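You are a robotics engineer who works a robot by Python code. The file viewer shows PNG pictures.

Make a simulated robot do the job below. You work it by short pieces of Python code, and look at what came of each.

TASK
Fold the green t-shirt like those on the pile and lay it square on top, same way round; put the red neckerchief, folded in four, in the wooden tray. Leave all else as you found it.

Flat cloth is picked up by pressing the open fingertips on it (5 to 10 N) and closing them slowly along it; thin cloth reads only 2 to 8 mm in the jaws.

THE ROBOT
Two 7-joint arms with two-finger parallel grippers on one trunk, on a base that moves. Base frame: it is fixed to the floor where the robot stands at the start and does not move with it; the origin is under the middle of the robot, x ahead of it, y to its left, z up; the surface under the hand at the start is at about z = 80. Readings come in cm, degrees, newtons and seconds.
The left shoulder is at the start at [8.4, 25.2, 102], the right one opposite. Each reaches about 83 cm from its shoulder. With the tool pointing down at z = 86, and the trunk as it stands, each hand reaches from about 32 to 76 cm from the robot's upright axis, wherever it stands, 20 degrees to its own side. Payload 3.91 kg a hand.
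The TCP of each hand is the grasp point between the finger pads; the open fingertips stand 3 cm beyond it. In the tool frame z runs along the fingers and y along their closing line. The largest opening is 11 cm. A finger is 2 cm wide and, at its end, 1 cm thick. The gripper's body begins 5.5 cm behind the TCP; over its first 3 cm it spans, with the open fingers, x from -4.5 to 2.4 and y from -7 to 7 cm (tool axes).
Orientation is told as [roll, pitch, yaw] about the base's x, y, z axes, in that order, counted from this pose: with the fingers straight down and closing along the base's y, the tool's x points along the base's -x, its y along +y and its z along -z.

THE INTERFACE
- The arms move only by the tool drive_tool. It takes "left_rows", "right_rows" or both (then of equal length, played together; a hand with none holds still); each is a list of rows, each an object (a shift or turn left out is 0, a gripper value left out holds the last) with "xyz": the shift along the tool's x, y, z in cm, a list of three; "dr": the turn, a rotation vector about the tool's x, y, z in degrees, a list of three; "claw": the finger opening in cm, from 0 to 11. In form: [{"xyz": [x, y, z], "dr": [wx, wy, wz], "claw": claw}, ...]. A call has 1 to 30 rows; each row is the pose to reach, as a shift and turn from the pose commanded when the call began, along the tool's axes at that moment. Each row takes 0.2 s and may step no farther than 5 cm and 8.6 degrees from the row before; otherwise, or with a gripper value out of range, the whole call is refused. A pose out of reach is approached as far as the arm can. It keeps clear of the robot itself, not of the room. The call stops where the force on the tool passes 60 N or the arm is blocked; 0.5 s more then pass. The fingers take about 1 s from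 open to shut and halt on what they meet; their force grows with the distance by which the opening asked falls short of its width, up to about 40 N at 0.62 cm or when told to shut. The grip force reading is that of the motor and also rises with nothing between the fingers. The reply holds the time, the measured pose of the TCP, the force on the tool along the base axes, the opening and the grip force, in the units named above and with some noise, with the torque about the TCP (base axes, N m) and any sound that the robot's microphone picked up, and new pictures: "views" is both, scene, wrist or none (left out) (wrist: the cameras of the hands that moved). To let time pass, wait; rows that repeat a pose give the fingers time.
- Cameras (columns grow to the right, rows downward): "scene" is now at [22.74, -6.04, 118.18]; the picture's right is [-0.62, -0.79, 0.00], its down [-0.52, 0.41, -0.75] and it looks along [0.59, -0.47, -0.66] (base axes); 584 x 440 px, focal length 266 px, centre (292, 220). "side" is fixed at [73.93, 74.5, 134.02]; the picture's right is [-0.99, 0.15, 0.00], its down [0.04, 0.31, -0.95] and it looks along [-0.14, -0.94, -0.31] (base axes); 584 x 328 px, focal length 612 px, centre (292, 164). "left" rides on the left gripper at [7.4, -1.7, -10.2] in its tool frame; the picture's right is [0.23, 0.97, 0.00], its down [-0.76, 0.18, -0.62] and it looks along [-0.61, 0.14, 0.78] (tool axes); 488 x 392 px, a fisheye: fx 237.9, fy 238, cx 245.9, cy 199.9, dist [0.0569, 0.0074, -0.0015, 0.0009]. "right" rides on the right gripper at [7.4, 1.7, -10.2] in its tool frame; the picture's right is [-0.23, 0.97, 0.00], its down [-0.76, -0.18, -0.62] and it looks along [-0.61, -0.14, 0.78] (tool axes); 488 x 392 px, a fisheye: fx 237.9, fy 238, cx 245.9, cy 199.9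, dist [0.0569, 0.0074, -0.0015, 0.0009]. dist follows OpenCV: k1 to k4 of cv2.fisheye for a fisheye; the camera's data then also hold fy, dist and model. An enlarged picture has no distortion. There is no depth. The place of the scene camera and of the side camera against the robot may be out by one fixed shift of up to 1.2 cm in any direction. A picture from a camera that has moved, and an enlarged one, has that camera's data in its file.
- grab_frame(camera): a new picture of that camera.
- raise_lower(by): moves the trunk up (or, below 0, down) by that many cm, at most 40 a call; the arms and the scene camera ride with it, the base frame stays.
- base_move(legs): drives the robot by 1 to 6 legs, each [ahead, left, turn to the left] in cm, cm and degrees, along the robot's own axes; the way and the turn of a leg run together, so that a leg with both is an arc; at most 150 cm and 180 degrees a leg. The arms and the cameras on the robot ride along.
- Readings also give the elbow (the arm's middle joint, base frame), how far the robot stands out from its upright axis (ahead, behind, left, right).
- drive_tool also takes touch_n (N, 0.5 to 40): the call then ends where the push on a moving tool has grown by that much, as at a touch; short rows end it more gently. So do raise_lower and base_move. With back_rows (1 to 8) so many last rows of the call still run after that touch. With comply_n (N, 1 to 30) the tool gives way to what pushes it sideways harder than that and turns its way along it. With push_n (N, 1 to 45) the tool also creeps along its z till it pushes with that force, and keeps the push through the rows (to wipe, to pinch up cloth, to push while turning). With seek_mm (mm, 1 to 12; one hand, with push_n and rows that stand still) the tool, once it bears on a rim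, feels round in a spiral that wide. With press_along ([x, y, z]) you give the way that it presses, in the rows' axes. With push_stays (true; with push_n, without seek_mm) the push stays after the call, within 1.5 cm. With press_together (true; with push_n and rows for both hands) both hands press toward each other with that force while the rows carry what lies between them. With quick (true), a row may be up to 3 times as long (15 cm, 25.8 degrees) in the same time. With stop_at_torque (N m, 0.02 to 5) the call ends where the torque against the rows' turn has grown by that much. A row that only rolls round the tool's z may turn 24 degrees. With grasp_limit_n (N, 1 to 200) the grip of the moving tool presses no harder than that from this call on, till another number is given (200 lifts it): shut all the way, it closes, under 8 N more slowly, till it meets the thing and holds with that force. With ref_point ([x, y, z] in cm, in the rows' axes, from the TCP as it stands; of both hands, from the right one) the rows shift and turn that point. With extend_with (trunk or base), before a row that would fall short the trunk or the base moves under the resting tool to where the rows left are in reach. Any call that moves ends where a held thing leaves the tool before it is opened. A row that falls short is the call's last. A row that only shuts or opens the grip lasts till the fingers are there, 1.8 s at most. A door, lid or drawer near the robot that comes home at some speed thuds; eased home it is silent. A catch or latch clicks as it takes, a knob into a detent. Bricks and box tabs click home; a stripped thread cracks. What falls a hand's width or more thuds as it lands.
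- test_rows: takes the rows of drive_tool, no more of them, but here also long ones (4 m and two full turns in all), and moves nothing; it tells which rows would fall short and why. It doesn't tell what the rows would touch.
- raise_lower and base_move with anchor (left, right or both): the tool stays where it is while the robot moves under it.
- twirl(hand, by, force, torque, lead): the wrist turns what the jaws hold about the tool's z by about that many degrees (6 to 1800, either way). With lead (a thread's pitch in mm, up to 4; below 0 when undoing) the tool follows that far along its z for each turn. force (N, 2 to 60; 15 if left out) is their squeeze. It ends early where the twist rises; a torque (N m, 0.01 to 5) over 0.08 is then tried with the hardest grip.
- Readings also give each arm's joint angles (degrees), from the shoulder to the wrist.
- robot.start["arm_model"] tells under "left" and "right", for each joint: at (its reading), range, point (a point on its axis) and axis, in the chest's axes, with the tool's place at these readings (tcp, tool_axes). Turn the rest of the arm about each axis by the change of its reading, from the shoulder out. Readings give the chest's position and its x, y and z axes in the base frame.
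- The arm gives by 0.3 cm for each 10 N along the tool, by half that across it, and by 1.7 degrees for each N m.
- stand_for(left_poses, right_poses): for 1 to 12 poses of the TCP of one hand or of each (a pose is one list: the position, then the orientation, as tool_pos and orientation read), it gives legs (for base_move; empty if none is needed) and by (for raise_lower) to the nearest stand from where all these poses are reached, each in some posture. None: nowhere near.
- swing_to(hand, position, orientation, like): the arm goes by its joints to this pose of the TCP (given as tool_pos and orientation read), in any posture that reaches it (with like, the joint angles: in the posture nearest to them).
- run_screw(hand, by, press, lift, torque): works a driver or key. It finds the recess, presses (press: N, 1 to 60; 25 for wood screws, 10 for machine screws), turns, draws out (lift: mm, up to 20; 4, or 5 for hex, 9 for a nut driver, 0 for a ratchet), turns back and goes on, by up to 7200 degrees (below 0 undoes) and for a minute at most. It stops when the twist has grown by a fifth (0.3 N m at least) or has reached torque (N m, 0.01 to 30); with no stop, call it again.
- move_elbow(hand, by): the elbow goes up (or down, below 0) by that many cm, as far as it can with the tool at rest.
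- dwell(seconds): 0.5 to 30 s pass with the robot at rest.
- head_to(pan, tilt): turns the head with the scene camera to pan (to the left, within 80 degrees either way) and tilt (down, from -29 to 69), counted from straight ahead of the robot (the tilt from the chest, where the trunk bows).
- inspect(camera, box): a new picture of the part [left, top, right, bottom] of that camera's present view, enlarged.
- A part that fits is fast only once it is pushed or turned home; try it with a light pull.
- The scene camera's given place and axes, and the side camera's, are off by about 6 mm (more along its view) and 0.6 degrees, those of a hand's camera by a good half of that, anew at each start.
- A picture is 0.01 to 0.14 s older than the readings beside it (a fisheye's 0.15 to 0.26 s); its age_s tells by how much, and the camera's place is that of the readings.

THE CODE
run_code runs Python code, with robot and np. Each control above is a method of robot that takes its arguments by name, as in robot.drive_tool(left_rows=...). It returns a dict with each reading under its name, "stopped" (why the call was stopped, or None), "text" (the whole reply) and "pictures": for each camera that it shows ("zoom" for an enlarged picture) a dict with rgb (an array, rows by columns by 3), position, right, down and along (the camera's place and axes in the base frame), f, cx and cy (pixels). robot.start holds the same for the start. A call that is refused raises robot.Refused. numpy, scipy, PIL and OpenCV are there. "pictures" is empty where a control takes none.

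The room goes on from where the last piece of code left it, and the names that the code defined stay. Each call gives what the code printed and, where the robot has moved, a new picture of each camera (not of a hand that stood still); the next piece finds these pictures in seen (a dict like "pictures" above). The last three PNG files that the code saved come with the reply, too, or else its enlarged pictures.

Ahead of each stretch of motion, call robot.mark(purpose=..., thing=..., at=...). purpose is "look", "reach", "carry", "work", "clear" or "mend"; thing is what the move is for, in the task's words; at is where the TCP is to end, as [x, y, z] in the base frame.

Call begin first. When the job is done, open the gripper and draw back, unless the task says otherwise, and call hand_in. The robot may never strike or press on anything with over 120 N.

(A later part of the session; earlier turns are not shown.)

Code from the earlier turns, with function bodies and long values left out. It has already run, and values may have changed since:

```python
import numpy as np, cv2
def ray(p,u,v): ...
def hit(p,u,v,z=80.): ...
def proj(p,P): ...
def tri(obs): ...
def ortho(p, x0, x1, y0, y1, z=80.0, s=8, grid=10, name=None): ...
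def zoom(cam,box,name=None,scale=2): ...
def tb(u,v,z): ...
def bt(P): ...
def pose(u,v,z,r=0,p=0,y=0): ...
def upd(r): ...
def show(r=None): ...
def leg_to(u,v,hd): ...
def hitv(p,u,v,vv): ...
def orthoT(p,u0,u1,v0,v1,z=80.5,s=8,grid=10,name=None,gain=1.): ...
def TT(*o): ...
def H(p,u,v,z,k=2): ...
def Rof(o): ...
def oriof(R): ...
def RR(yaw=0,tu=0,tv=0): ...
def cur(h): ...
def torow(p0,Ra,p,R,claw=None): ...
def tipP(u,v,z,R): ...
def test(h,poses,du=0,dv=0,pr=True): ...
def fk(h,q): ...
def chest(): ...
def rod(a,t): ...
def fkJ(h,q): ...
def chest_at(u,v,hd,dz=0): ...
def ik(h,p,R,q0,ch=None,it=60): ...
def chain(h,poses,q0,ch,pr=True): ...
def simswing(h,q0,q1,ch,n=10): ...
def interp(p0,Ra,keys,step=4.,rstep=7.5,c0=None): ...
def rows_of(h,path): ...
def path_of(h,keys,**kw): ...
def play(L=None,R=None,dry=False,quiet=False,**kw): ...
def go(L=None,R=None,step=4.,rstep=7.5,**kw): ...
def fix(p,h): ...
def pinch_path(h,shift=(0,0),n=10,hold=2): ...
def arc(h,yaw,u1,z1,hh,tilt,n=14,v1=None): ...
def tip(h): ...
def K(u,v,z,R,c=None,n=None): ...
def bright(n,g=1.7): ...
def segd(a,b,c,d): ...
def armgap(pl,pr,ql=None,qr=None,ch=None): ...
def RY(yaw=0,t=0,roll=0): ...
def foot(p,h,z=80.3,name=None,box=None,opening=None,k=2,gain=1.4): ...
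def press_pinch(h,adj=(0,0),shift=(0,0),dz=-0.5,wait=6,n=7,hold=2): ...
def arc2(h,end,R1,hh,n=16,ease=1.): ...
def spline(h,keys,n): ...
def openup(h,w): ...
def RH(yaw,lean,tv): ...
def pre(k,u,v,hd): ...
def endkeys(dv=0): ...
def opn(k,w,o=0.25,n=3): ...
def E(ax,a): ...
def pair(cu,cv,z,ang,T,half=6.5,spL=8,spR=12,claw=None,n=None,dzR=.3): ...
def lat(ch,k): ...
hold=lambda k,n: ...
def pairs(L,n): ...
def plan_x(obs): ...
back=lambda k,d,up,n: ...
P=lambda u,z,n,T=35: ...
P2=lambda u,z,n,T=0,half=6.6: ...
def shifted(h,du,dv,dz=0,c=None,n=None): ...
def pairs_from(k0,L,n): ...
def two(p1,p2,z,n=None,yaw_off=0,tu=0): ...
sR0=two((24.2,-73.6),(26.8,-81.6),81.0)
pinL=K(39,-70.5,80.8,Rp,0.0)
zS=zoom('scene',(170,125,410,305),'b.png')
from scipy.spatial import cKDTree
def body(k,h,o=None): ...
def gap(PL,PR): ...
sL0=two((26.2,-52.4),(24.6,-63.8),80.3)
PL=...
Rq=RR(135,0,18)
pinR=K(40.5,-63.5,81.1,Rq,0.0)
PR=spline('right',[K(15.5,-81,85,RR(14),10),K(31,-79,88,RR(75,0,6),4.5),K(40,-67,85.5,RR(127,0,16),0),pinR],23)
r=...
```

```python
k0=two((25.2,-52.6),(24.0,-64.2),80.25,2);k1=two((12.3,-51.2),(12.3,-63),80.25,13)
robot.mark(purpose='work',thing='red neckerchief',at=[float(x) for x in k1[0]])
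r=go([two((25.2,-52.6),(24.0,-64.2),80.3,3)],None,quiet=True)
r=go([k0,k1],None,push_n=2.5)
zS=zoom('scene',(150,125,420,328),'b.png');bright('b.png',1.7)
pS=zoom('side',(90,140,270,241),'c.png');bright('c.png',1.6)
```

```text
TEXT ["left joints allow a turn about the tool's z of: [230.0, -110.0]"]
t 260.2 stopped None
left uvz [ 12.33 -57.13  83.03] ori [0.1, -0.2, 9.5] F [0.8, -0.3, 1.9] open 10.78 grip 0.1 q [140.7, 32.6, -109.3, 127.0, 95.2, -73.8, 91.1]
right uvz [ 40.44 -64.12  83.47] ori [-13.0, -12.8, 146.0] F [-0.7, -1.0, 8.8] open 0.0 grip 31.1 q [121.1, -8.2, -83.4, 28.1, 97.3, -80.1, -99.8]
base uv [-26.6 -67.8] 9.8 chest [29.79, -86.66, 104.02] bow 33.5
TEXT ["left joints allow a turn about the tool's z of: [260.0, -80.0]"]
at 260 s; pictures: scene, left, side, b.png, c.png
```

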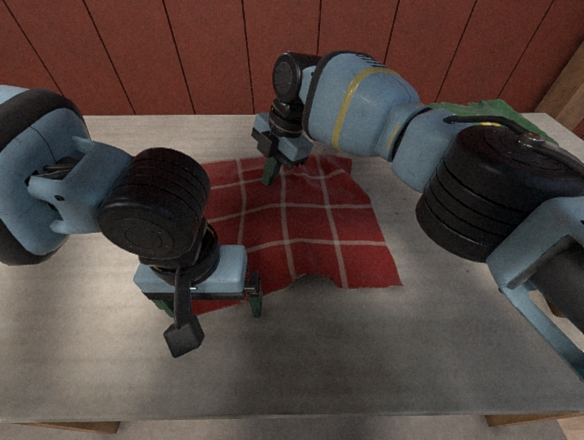

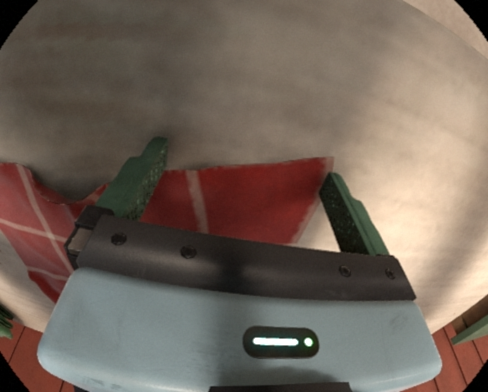

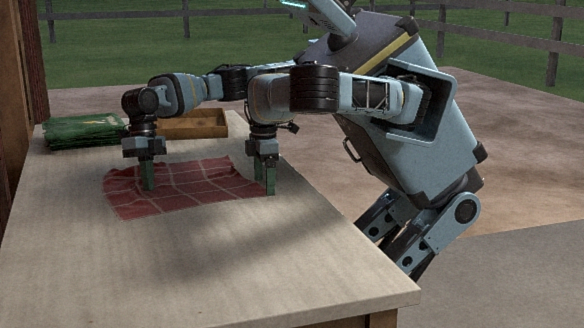

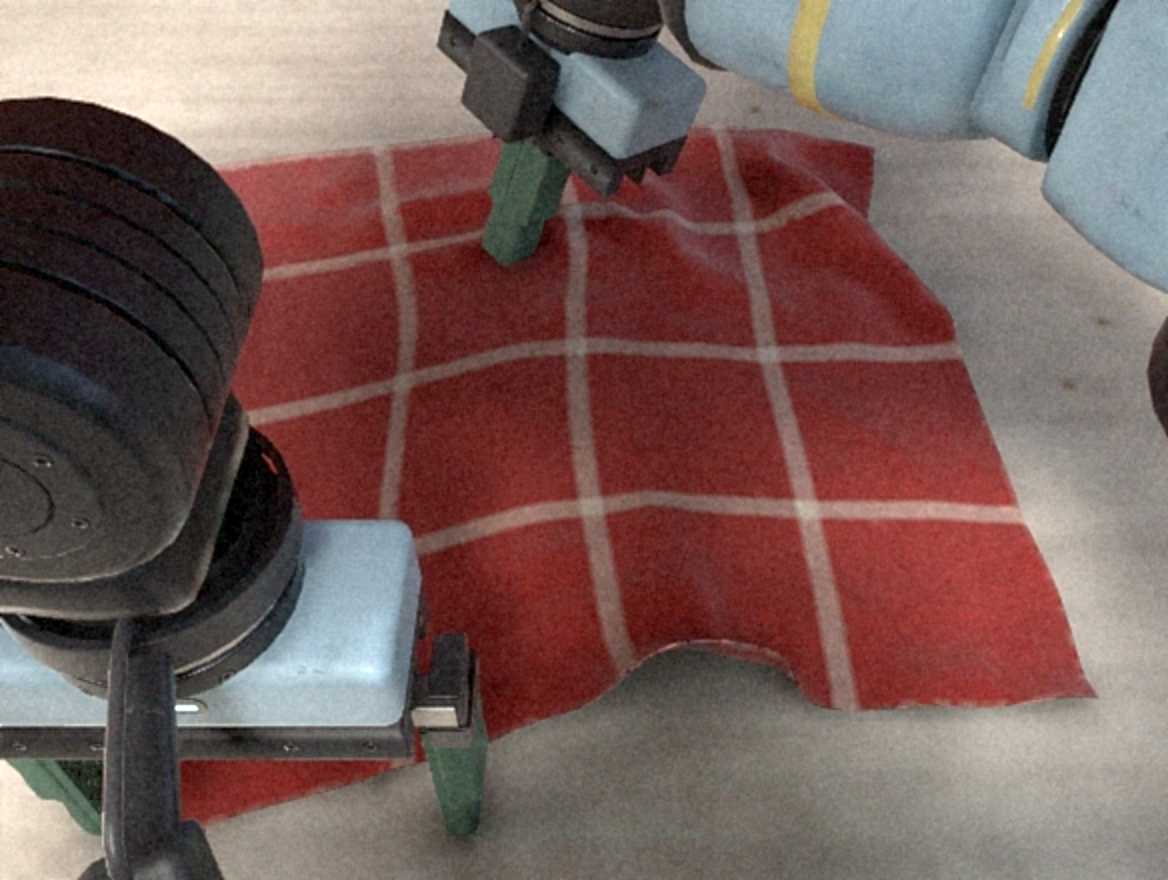

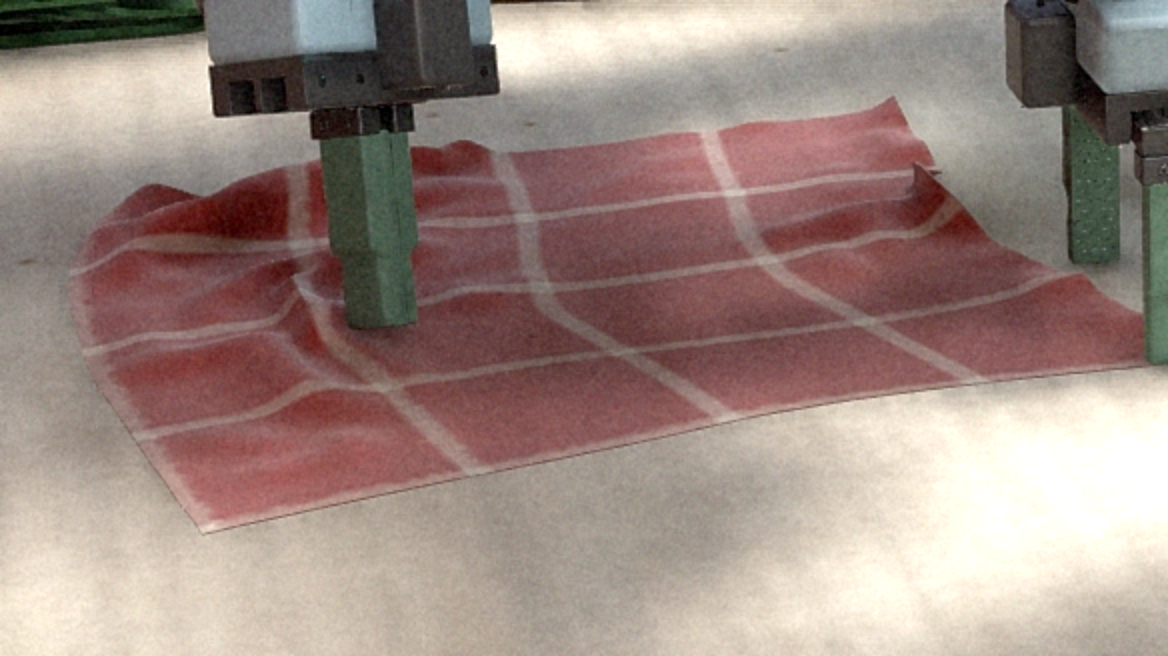

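```python
print([H(zS,*xy,80.4) for xy in[(630,670),(800,700),(1095,692),(600,505),(805,510)]],H(zS,700,640,82.3))
k0=two((21.5,-68.4),(21.5,-71.9),80.3);k1=two((12.3,-68.6),(12.3,-72.4),80.25,9)
PL=spline('left',[two((13.5,-53),(13.5,-63),83.5),two((20,-66),(20,-70.5),84.3),k0],11)
print(gap(PL,[cur('right')+(0,)]));armgap(k0,cur('right'))
r=play(PL,None,dry=True)
if 'every row' in r['text']:
    robot.mark(purpose='work',thing='red neckerchief',at=[float(x) for x in k1[0]])
    r=play(PL,None,quiet=True)
    r=go([hold(k0,1),k1],None,push_n=2)
    pS=zoom('side',(90,140,270,241),'c.png');bright('c.png',1.6)
```

```text
[array([ 18.2, -68.8,  80.4]), array([ 17. , -74.9,  80.4]), array([ 17.3, -85.6,  80.4]), array([ 25.8, -67.6,  80.4]), array([ 25.5, -76. ,  80.4])] [ 18.3 -71.3  82.3]
[15.4, 14.8, 13.8, 12.6, 11.2, 9.6, 8.2, 7.3, 6.5, 5.7, 4.4]
err 0.0 0.0 [131.  10. -99.  93.  96. -82.  82.] [ 121.   -8.  -85.   28.   98.  -80. -100.] fore-fore 9.6 foreL-handR 19.0 handL-foreR 9.5 hand-hand 18.9
11 rows: every row is in reach
TEXT ["left joints allow a turn about the tool's z of: [210.0, -110.0]"]
t 265.2 stopped None
left uvz [ 12.26 -70.44  82.94] ori [-0.1, -0.1, 9.8] F [-0.2, -0.2, 0.3] open 2.8 grip 0.1 q [137.6, 9.2, -104.4, 111.0, 98.3, -74.0, 99.1]
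right uvz [ 40.43 -64.11  83.47] ori [-13.0, -12.9, 146.0] F [-1.1, -1.3, 9.0] open 0.0 grip 31.6 q [121.1, -8.2, -83.4, 28.1, 97.3, -80.1, -99.8]
base uv [-26.6 -67.8] 9.8 chest [29.79, -86.66, 104.02] bow 33.5
TEXT ["left joints allow a turn about the tool's z of: [270.0, -90.0]"]
at 265 s; pictures: scene, left, side, c.png
```

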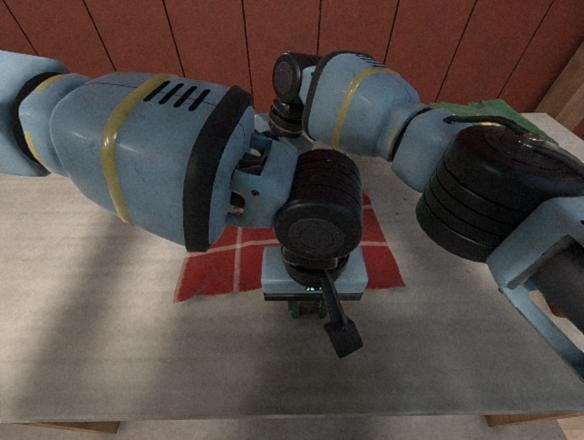

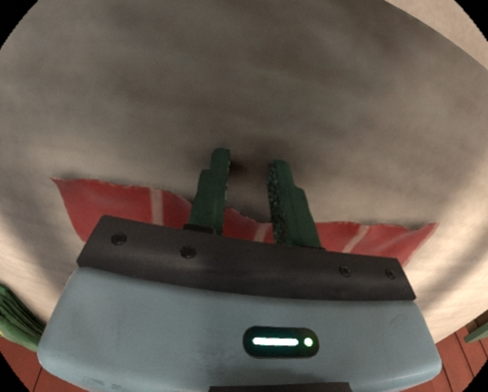

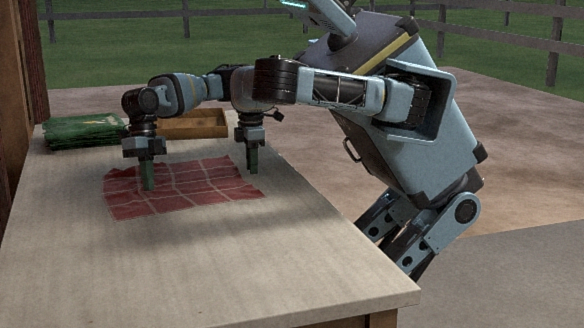

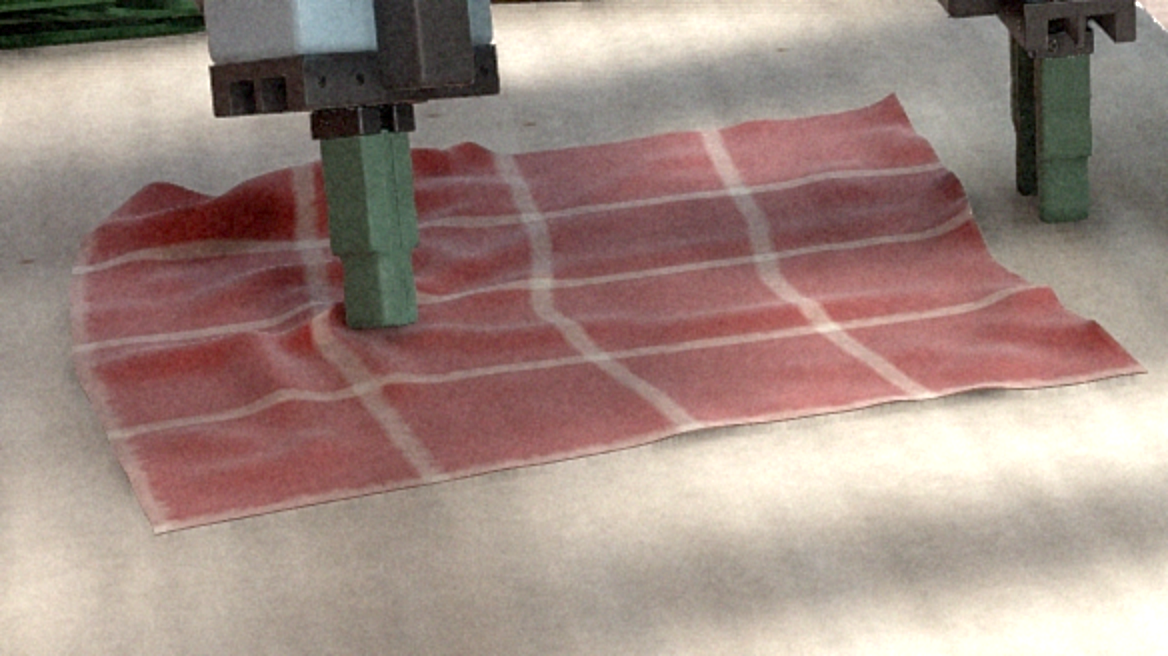

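```python
hL=K(48,-48.5,88,RR(-45,4),2.6);hR=K(47.5,-82.5,88,RR(45,4),2.6)
pL=pre(hL,-14,-66.5,9.7);pR=pre(hR,-14,-66.5,9.7)
PL=spline('left',[K(13.5,-68.5,84.5,RR(-3),2.8),K(22,-56,88,RR(-25,2),2.7),pL],14)
PR=spline('right',[K(40.3,-65,84.5,RR(130,0,16),0.3),K(38,-75,88,RR(90,2,8),1.5),pR],15)
print(gap(PL,PR))
r=play(PL,PR,dry=True)
if 'every row' in r['text']:
    robot.mark(purpose='reach',thing='red neckerchief',at=[float(x) for x in hL[0]])
    r=play(PL,PR,quiet=True)
    r=upd(robot.base_move(legs=[leg_to(-14,-66.5,9.7)]));show(r)
    zS=zoom('scene',(130,130,460,380));orthoT(zS,8,58,-90,-44,z=80.4,s=19,grid=2,name='a.png',gain=1.7)
    zl=fix(zoom('left',(160,60,340,240)),'left');zr=fix(zoom('right',(150,60,330,240)),'right')
    foot(zl,'left',80.3,'b.png',gain=1.4);foot(zr,'right',80.5,'c.png',gain=1.7)
```

```text
[12.9, 11.8, 10.7, 9.7, 9.3, 9.8, 10.4, 10.9, 11.5, 12.3, 13.3, 14.4, 15.7, 17.1, 17.7]
15 rows: every row is in reach
TEXT ["left joints allow a turn about the tool's z of: [170.0, -170.0]", "right joints allow a turn about the tool's z of: [160.0, -170.0]"]
t 270.4 stopped None
left uvz [ 47.92 -48.35  90.98] ori [2.8, -2.6, -35.3] F [-0.3, 0.1, 0.2] open 2.49 grip 0.1 q [137.9, 29.6, -100.0, 78.3, 99.4, -87.0, 2.6]
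right uvz [ 47.41 -82.31  90.65] ori [-2.9, -2.7, 54.8] F [0.0, -0.1, -0.2] open 2.49 grip 0.1 q [131.8, 27.1, -90.4, 78.8, 92.9, -92.0, 6.8]
base uv [-14.4 -66.6] 9.8 chest [42.16, -83.13, 103.98] bow 33.6
at 270 s; pictures: scene, right, left, side, a.png, b.png, c.png
```

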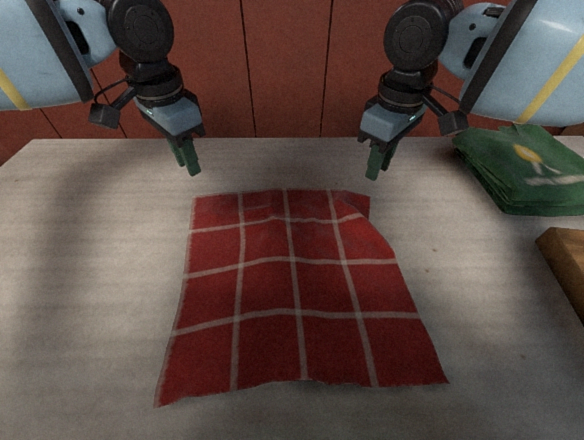

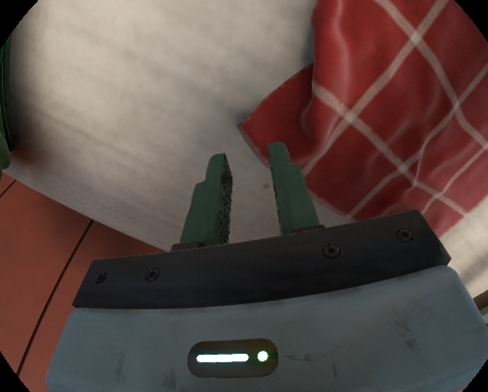

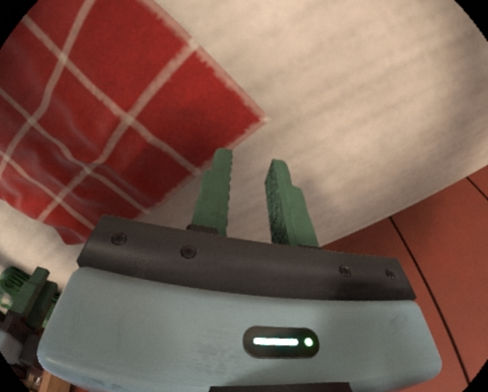

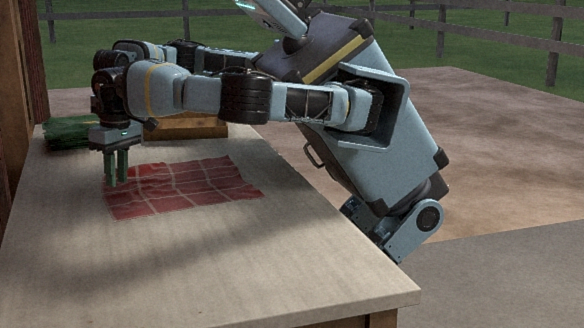

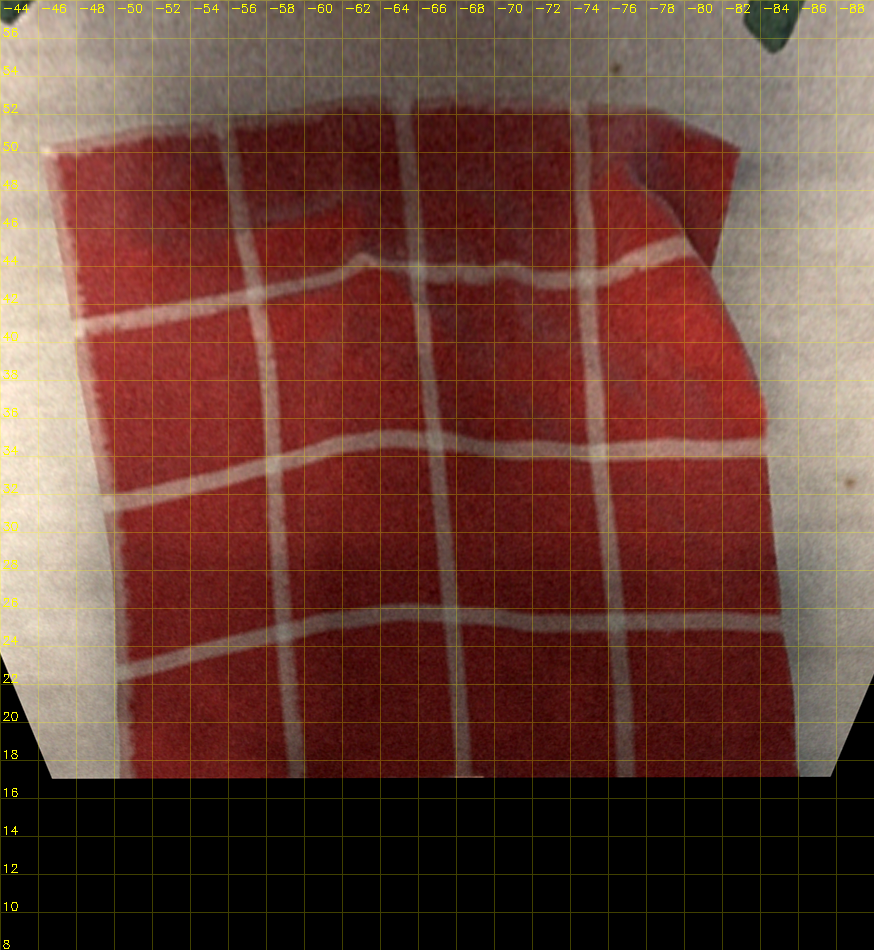

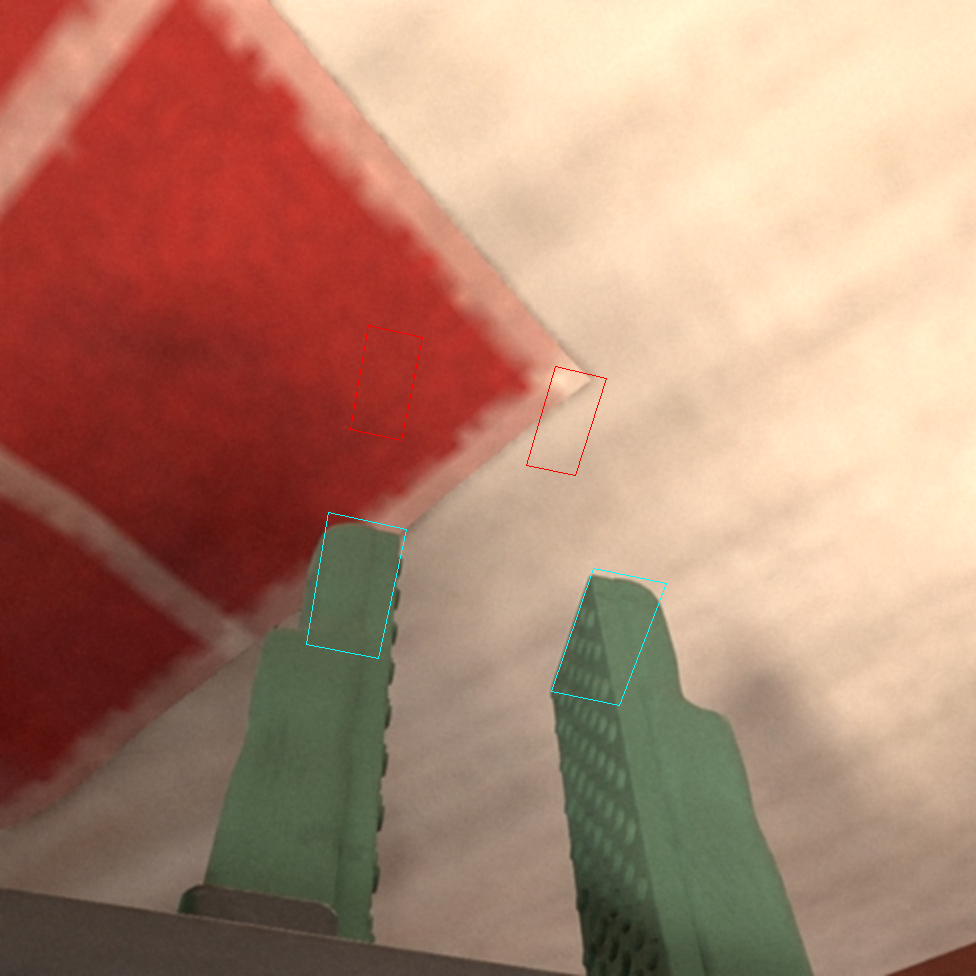

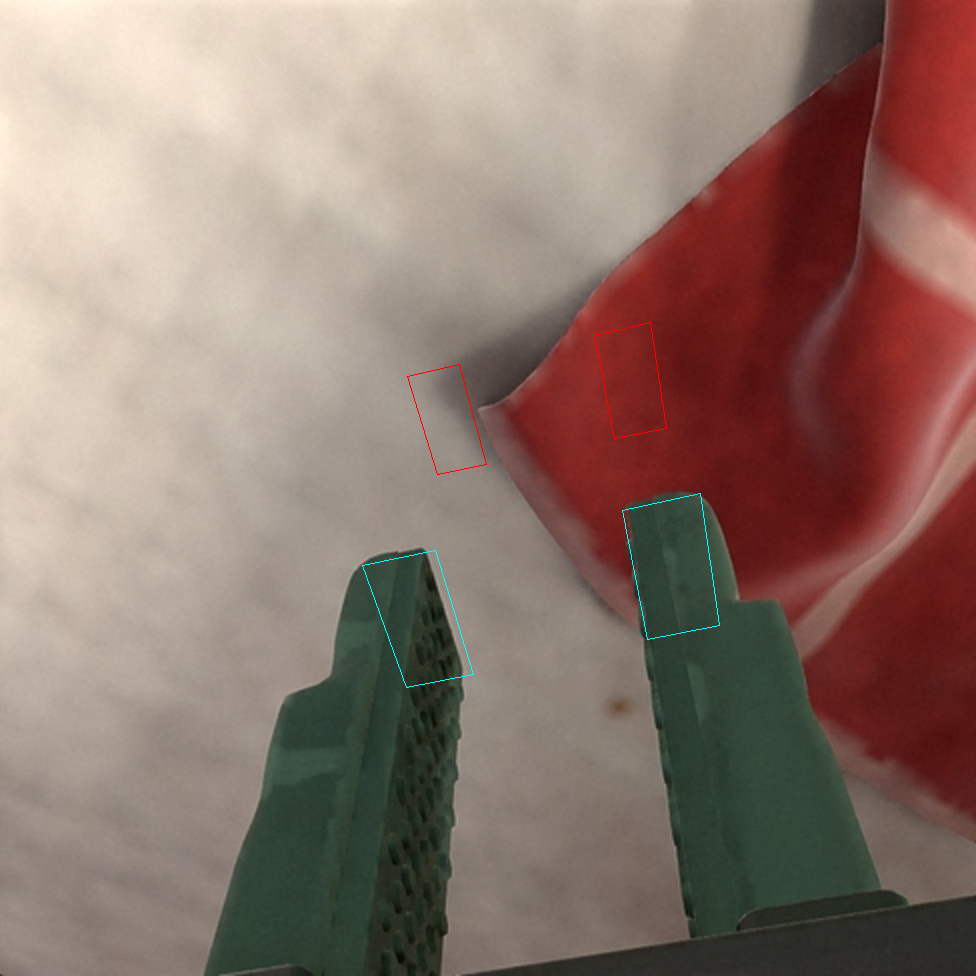

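```python
print('B',H(zl,590,380,80.15),H(zl,270,0,80.15),H(zl,255,645,80.15))
zC=zoom('scene',(320,175,408,241),'b.png');bright('b.png',2)
pS=zoom('side',(90,140,270,241),'c.png');bright('c.png',1.6)
print('C',[H(zr,480,410,z) for z in(80.5,81.5,82.5)])
S=robot.grab_frame(camera='scene')['pictures']['scene']
orthoT(S,8,58,-90,-44,z=80.2,s=19,grid=2,name='a.png',gain=1.7)
```

```text
B [ 49.4 -46.3  80.2] [ 41.6 -47.7  80.2] [ 50.8 -55.4  80.2]
C [array([ 48.8, -83.2,  80.5]), array([ 48.4, -83.3,  81.5]), array([ 48. , -83.5,  82.5])]
at 270 s; pictures: b.png, c.png, a.png
```

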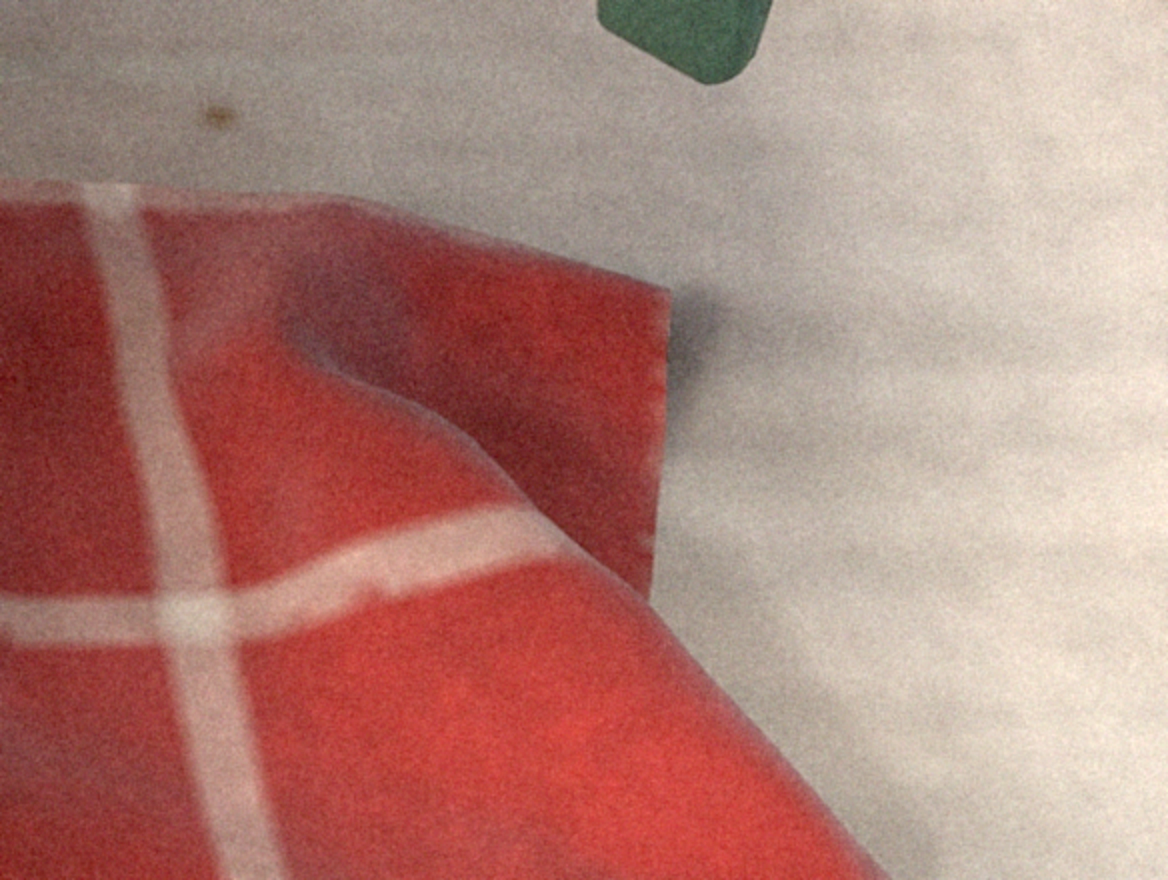

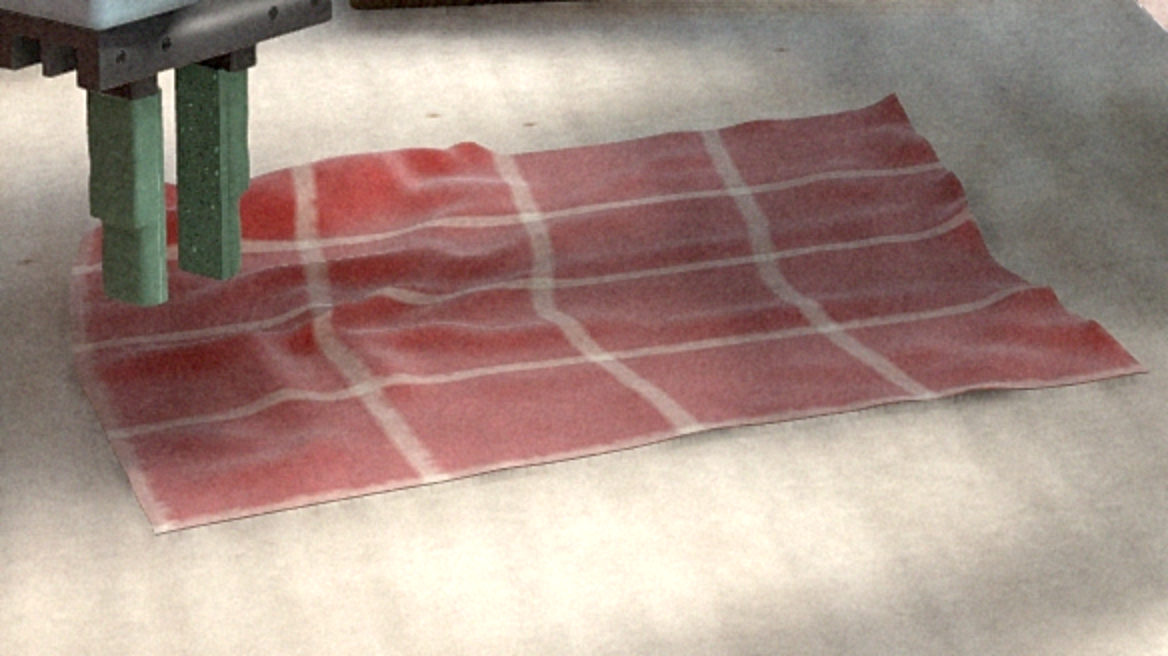

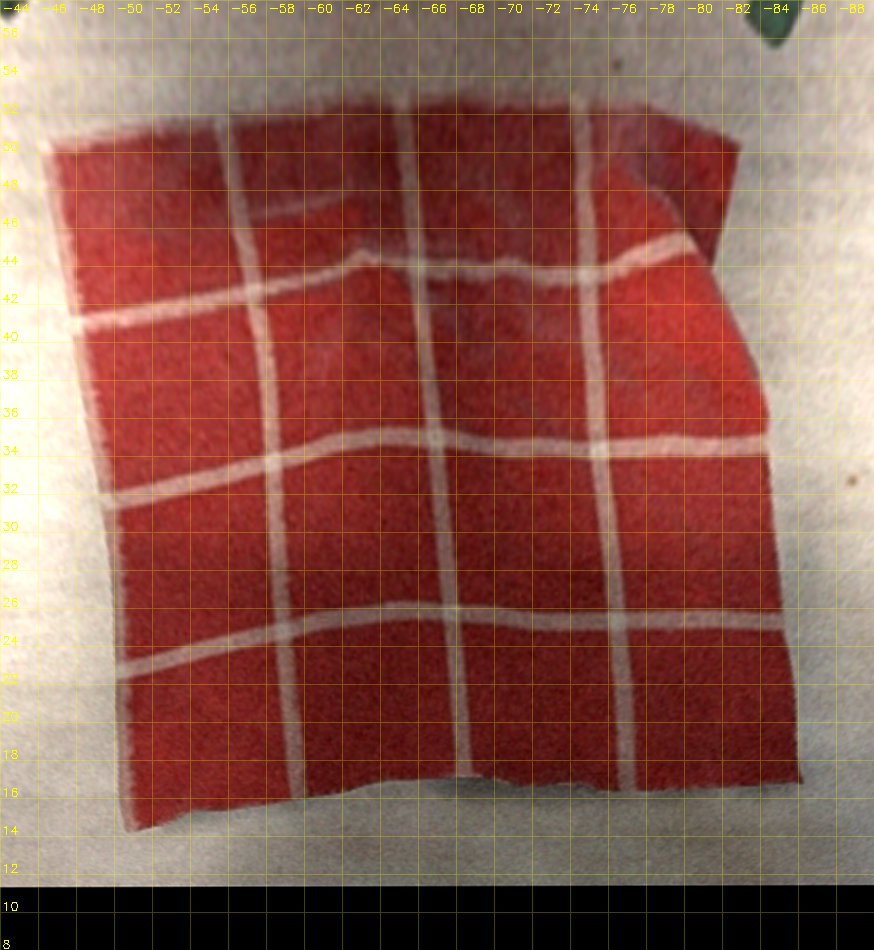

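```python
print(H(zr,880,45,80.5),H(zr,635,625,80.6),H(zr,690,205,80.5))
RLg=RR(-36);RRg=RR(27)
robot.mark(purpose='reach',thing='red neckerchief',at=[float(x) for x in tb(48.4,-47.7,83.1)])
r=go([K(48.4,-47.7,82.5,RLg,None,4),K(48.4,-47.7,80.7,RLg,None,2)],[K(47.9,-82,82.9,RRg,None,4),K(47.9,-82,81.1,RRg,None,2)],quiet=True)
r=play(press_pinch('left',shift=(-.64,-.89),wait=5),press_pinch('right',shift=(-.5,.98),wait=5),push_n=7)
zl=fix(zoom('left',(175,85,325,235),'a.png'),'left');zr=fix(zoom('right',(170,85,320,235),'b.png'),'right');bright('a.png',1.5);bright('b.png',1.7)
```

```text
[ 40.6 -81.   80.5] [ 51.1 -78.   80.6] [ 43.9 -82.   80.5]
TEXT ["left joints allow a turn about the tool's z of: [180.0, -160.0]", "right joints allow a turn about the tool's z of: [150.0, -190.0]"]
t 275.1 stopped None
left uvz [ 47.89 -48.52  83.05] ori [0.3, -0.2, -26.3] F [0.4, 1.9, 7.3] open 0.0 grip 30.9 q [130.6, 28.3, -102.1, 76.1, 97.4, -82.4, 10.7]
right uvz [ 47.51 -81.04  83.37] ori [0.0, -0.4, 36.7] F [1.0, -2.0, 7.2] open 0.17 grip 34.4 q [125.1, 24.4, -92.2, 75.4, 91.1, -88.0, 24.0]
base uv [-14.4 -66.6] 9.8 chest [42.17, -83.12, 103.89] bow 33.6
TEXT ["left joints allow a turn about the tool's z of: [180.0, -160.0]", "right joints allow a turn about the tool's z of: [150.0, -190.0]"]
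at 275 s; pictures: scene, right, left, side, a.png, b.png
```

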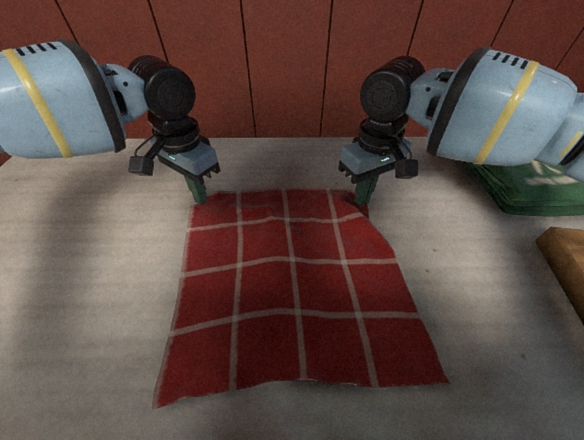

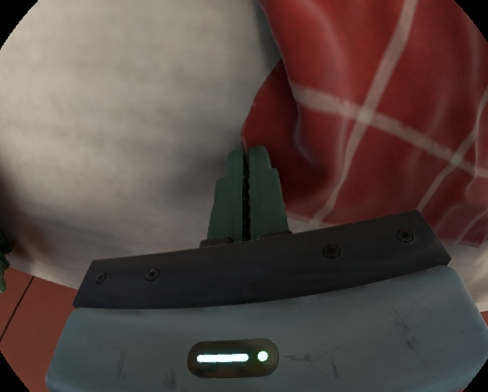

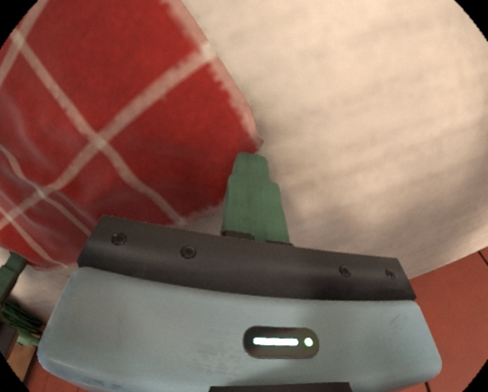

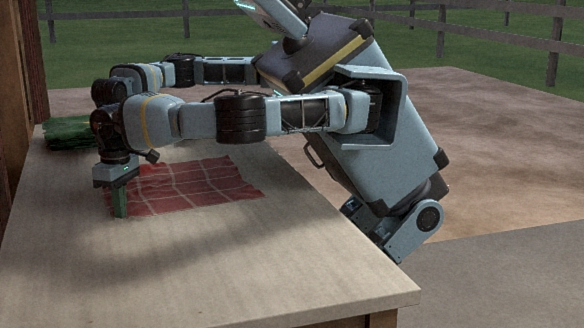

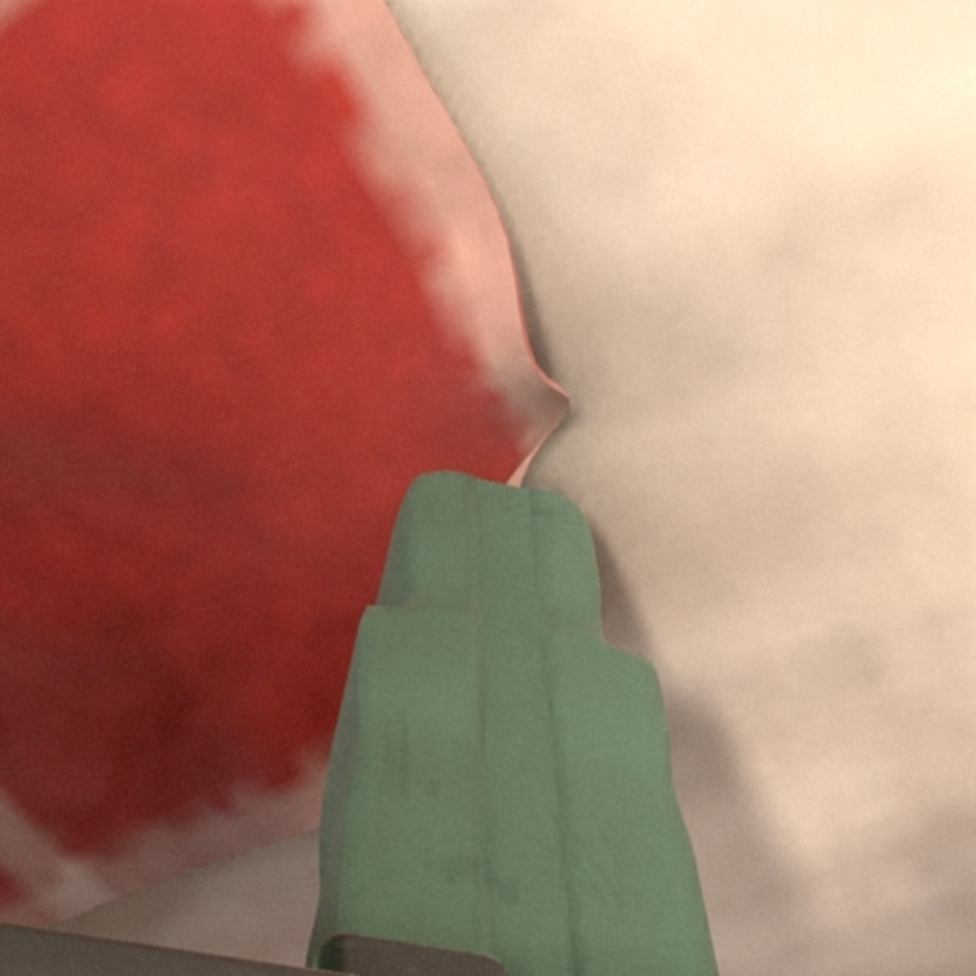

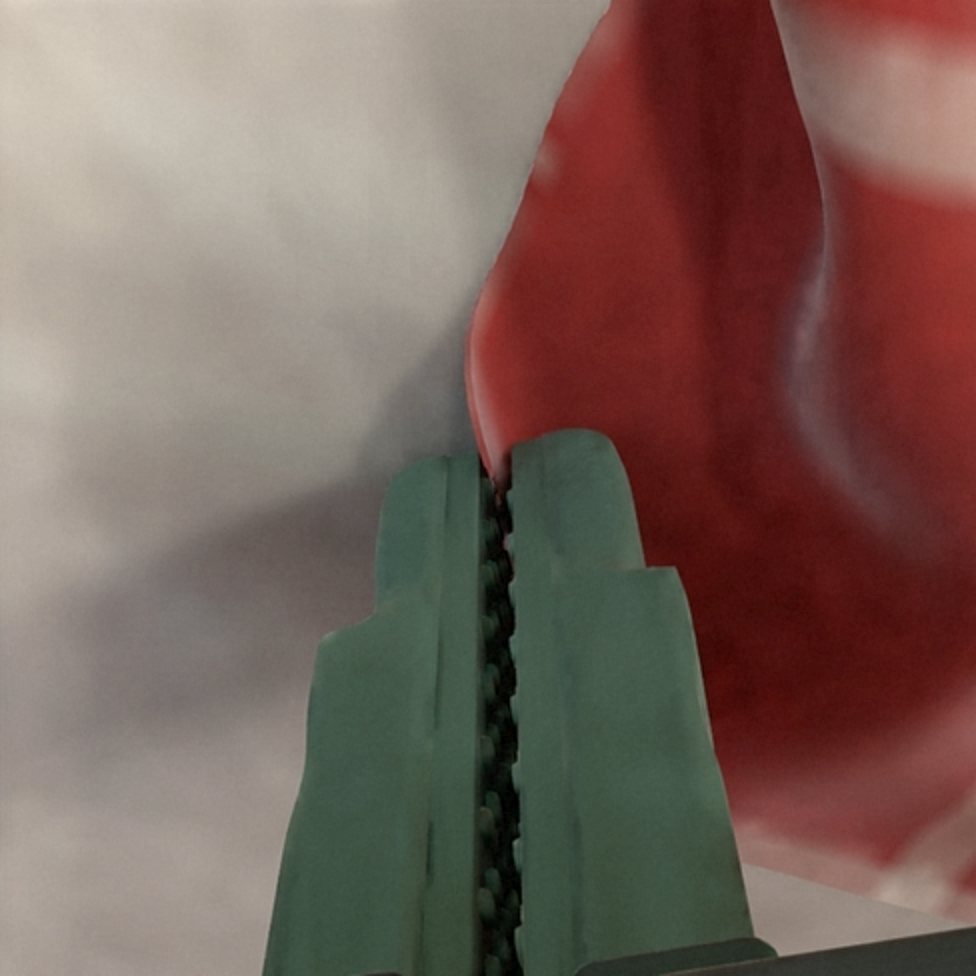

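```python
robot.mark(purpose='work',thing='red neckerchief',at=[float(x) for x in tb(47.6,-48.5,85.8)])
r=go([K(47.6,-48.5,82.8,RR(-38),None,4)],[K(49.6,-80.8,83.2,RR(48),None,4)])
zl=fix(zoom('left',(175,85,325,235),'a.png'),'left');zr=fix(zoom('right',(170,85,320,235),'b.png'),'right');bright('a.png',1.5);bright('b.png',1.7)
pS=zoom('side',(85,180,165,225),'c.png');bright('c.png',1.8)
```

```text
t 276.6 stopped None
left uvz [ 47.46 -48.57  85.44] ori [0.0, 0.1, -28.0] F [-0.2, 0.2, 0.3] open 0.0 grip 30.3 q [132.4, 28.9, -100.6, 77.1, 98.5, -85.3, 9.4]
right uvz [ 49.49 -80.73  85.79] ori [0.1, 0.3, 57.7] F [-0.2, 0.2, -0.6] open 0.17 grip 33.9 q [126.5, 20.8, -90.2, 67.6, 91.8, -91.6, -1.1]
base uv [-14.4 -66.6] 9.8 chest [42.24, -83.1, 103.88] bow 33.7
TEXT ["left joints allow a turn about the tool's z of: [180.0, -160.0]", "right joints allow a turn about the tool's z of: [170.0, -170.0]"]
at 277 s; pictures: scene, right, left, side, a.png, b.png, c.png
```

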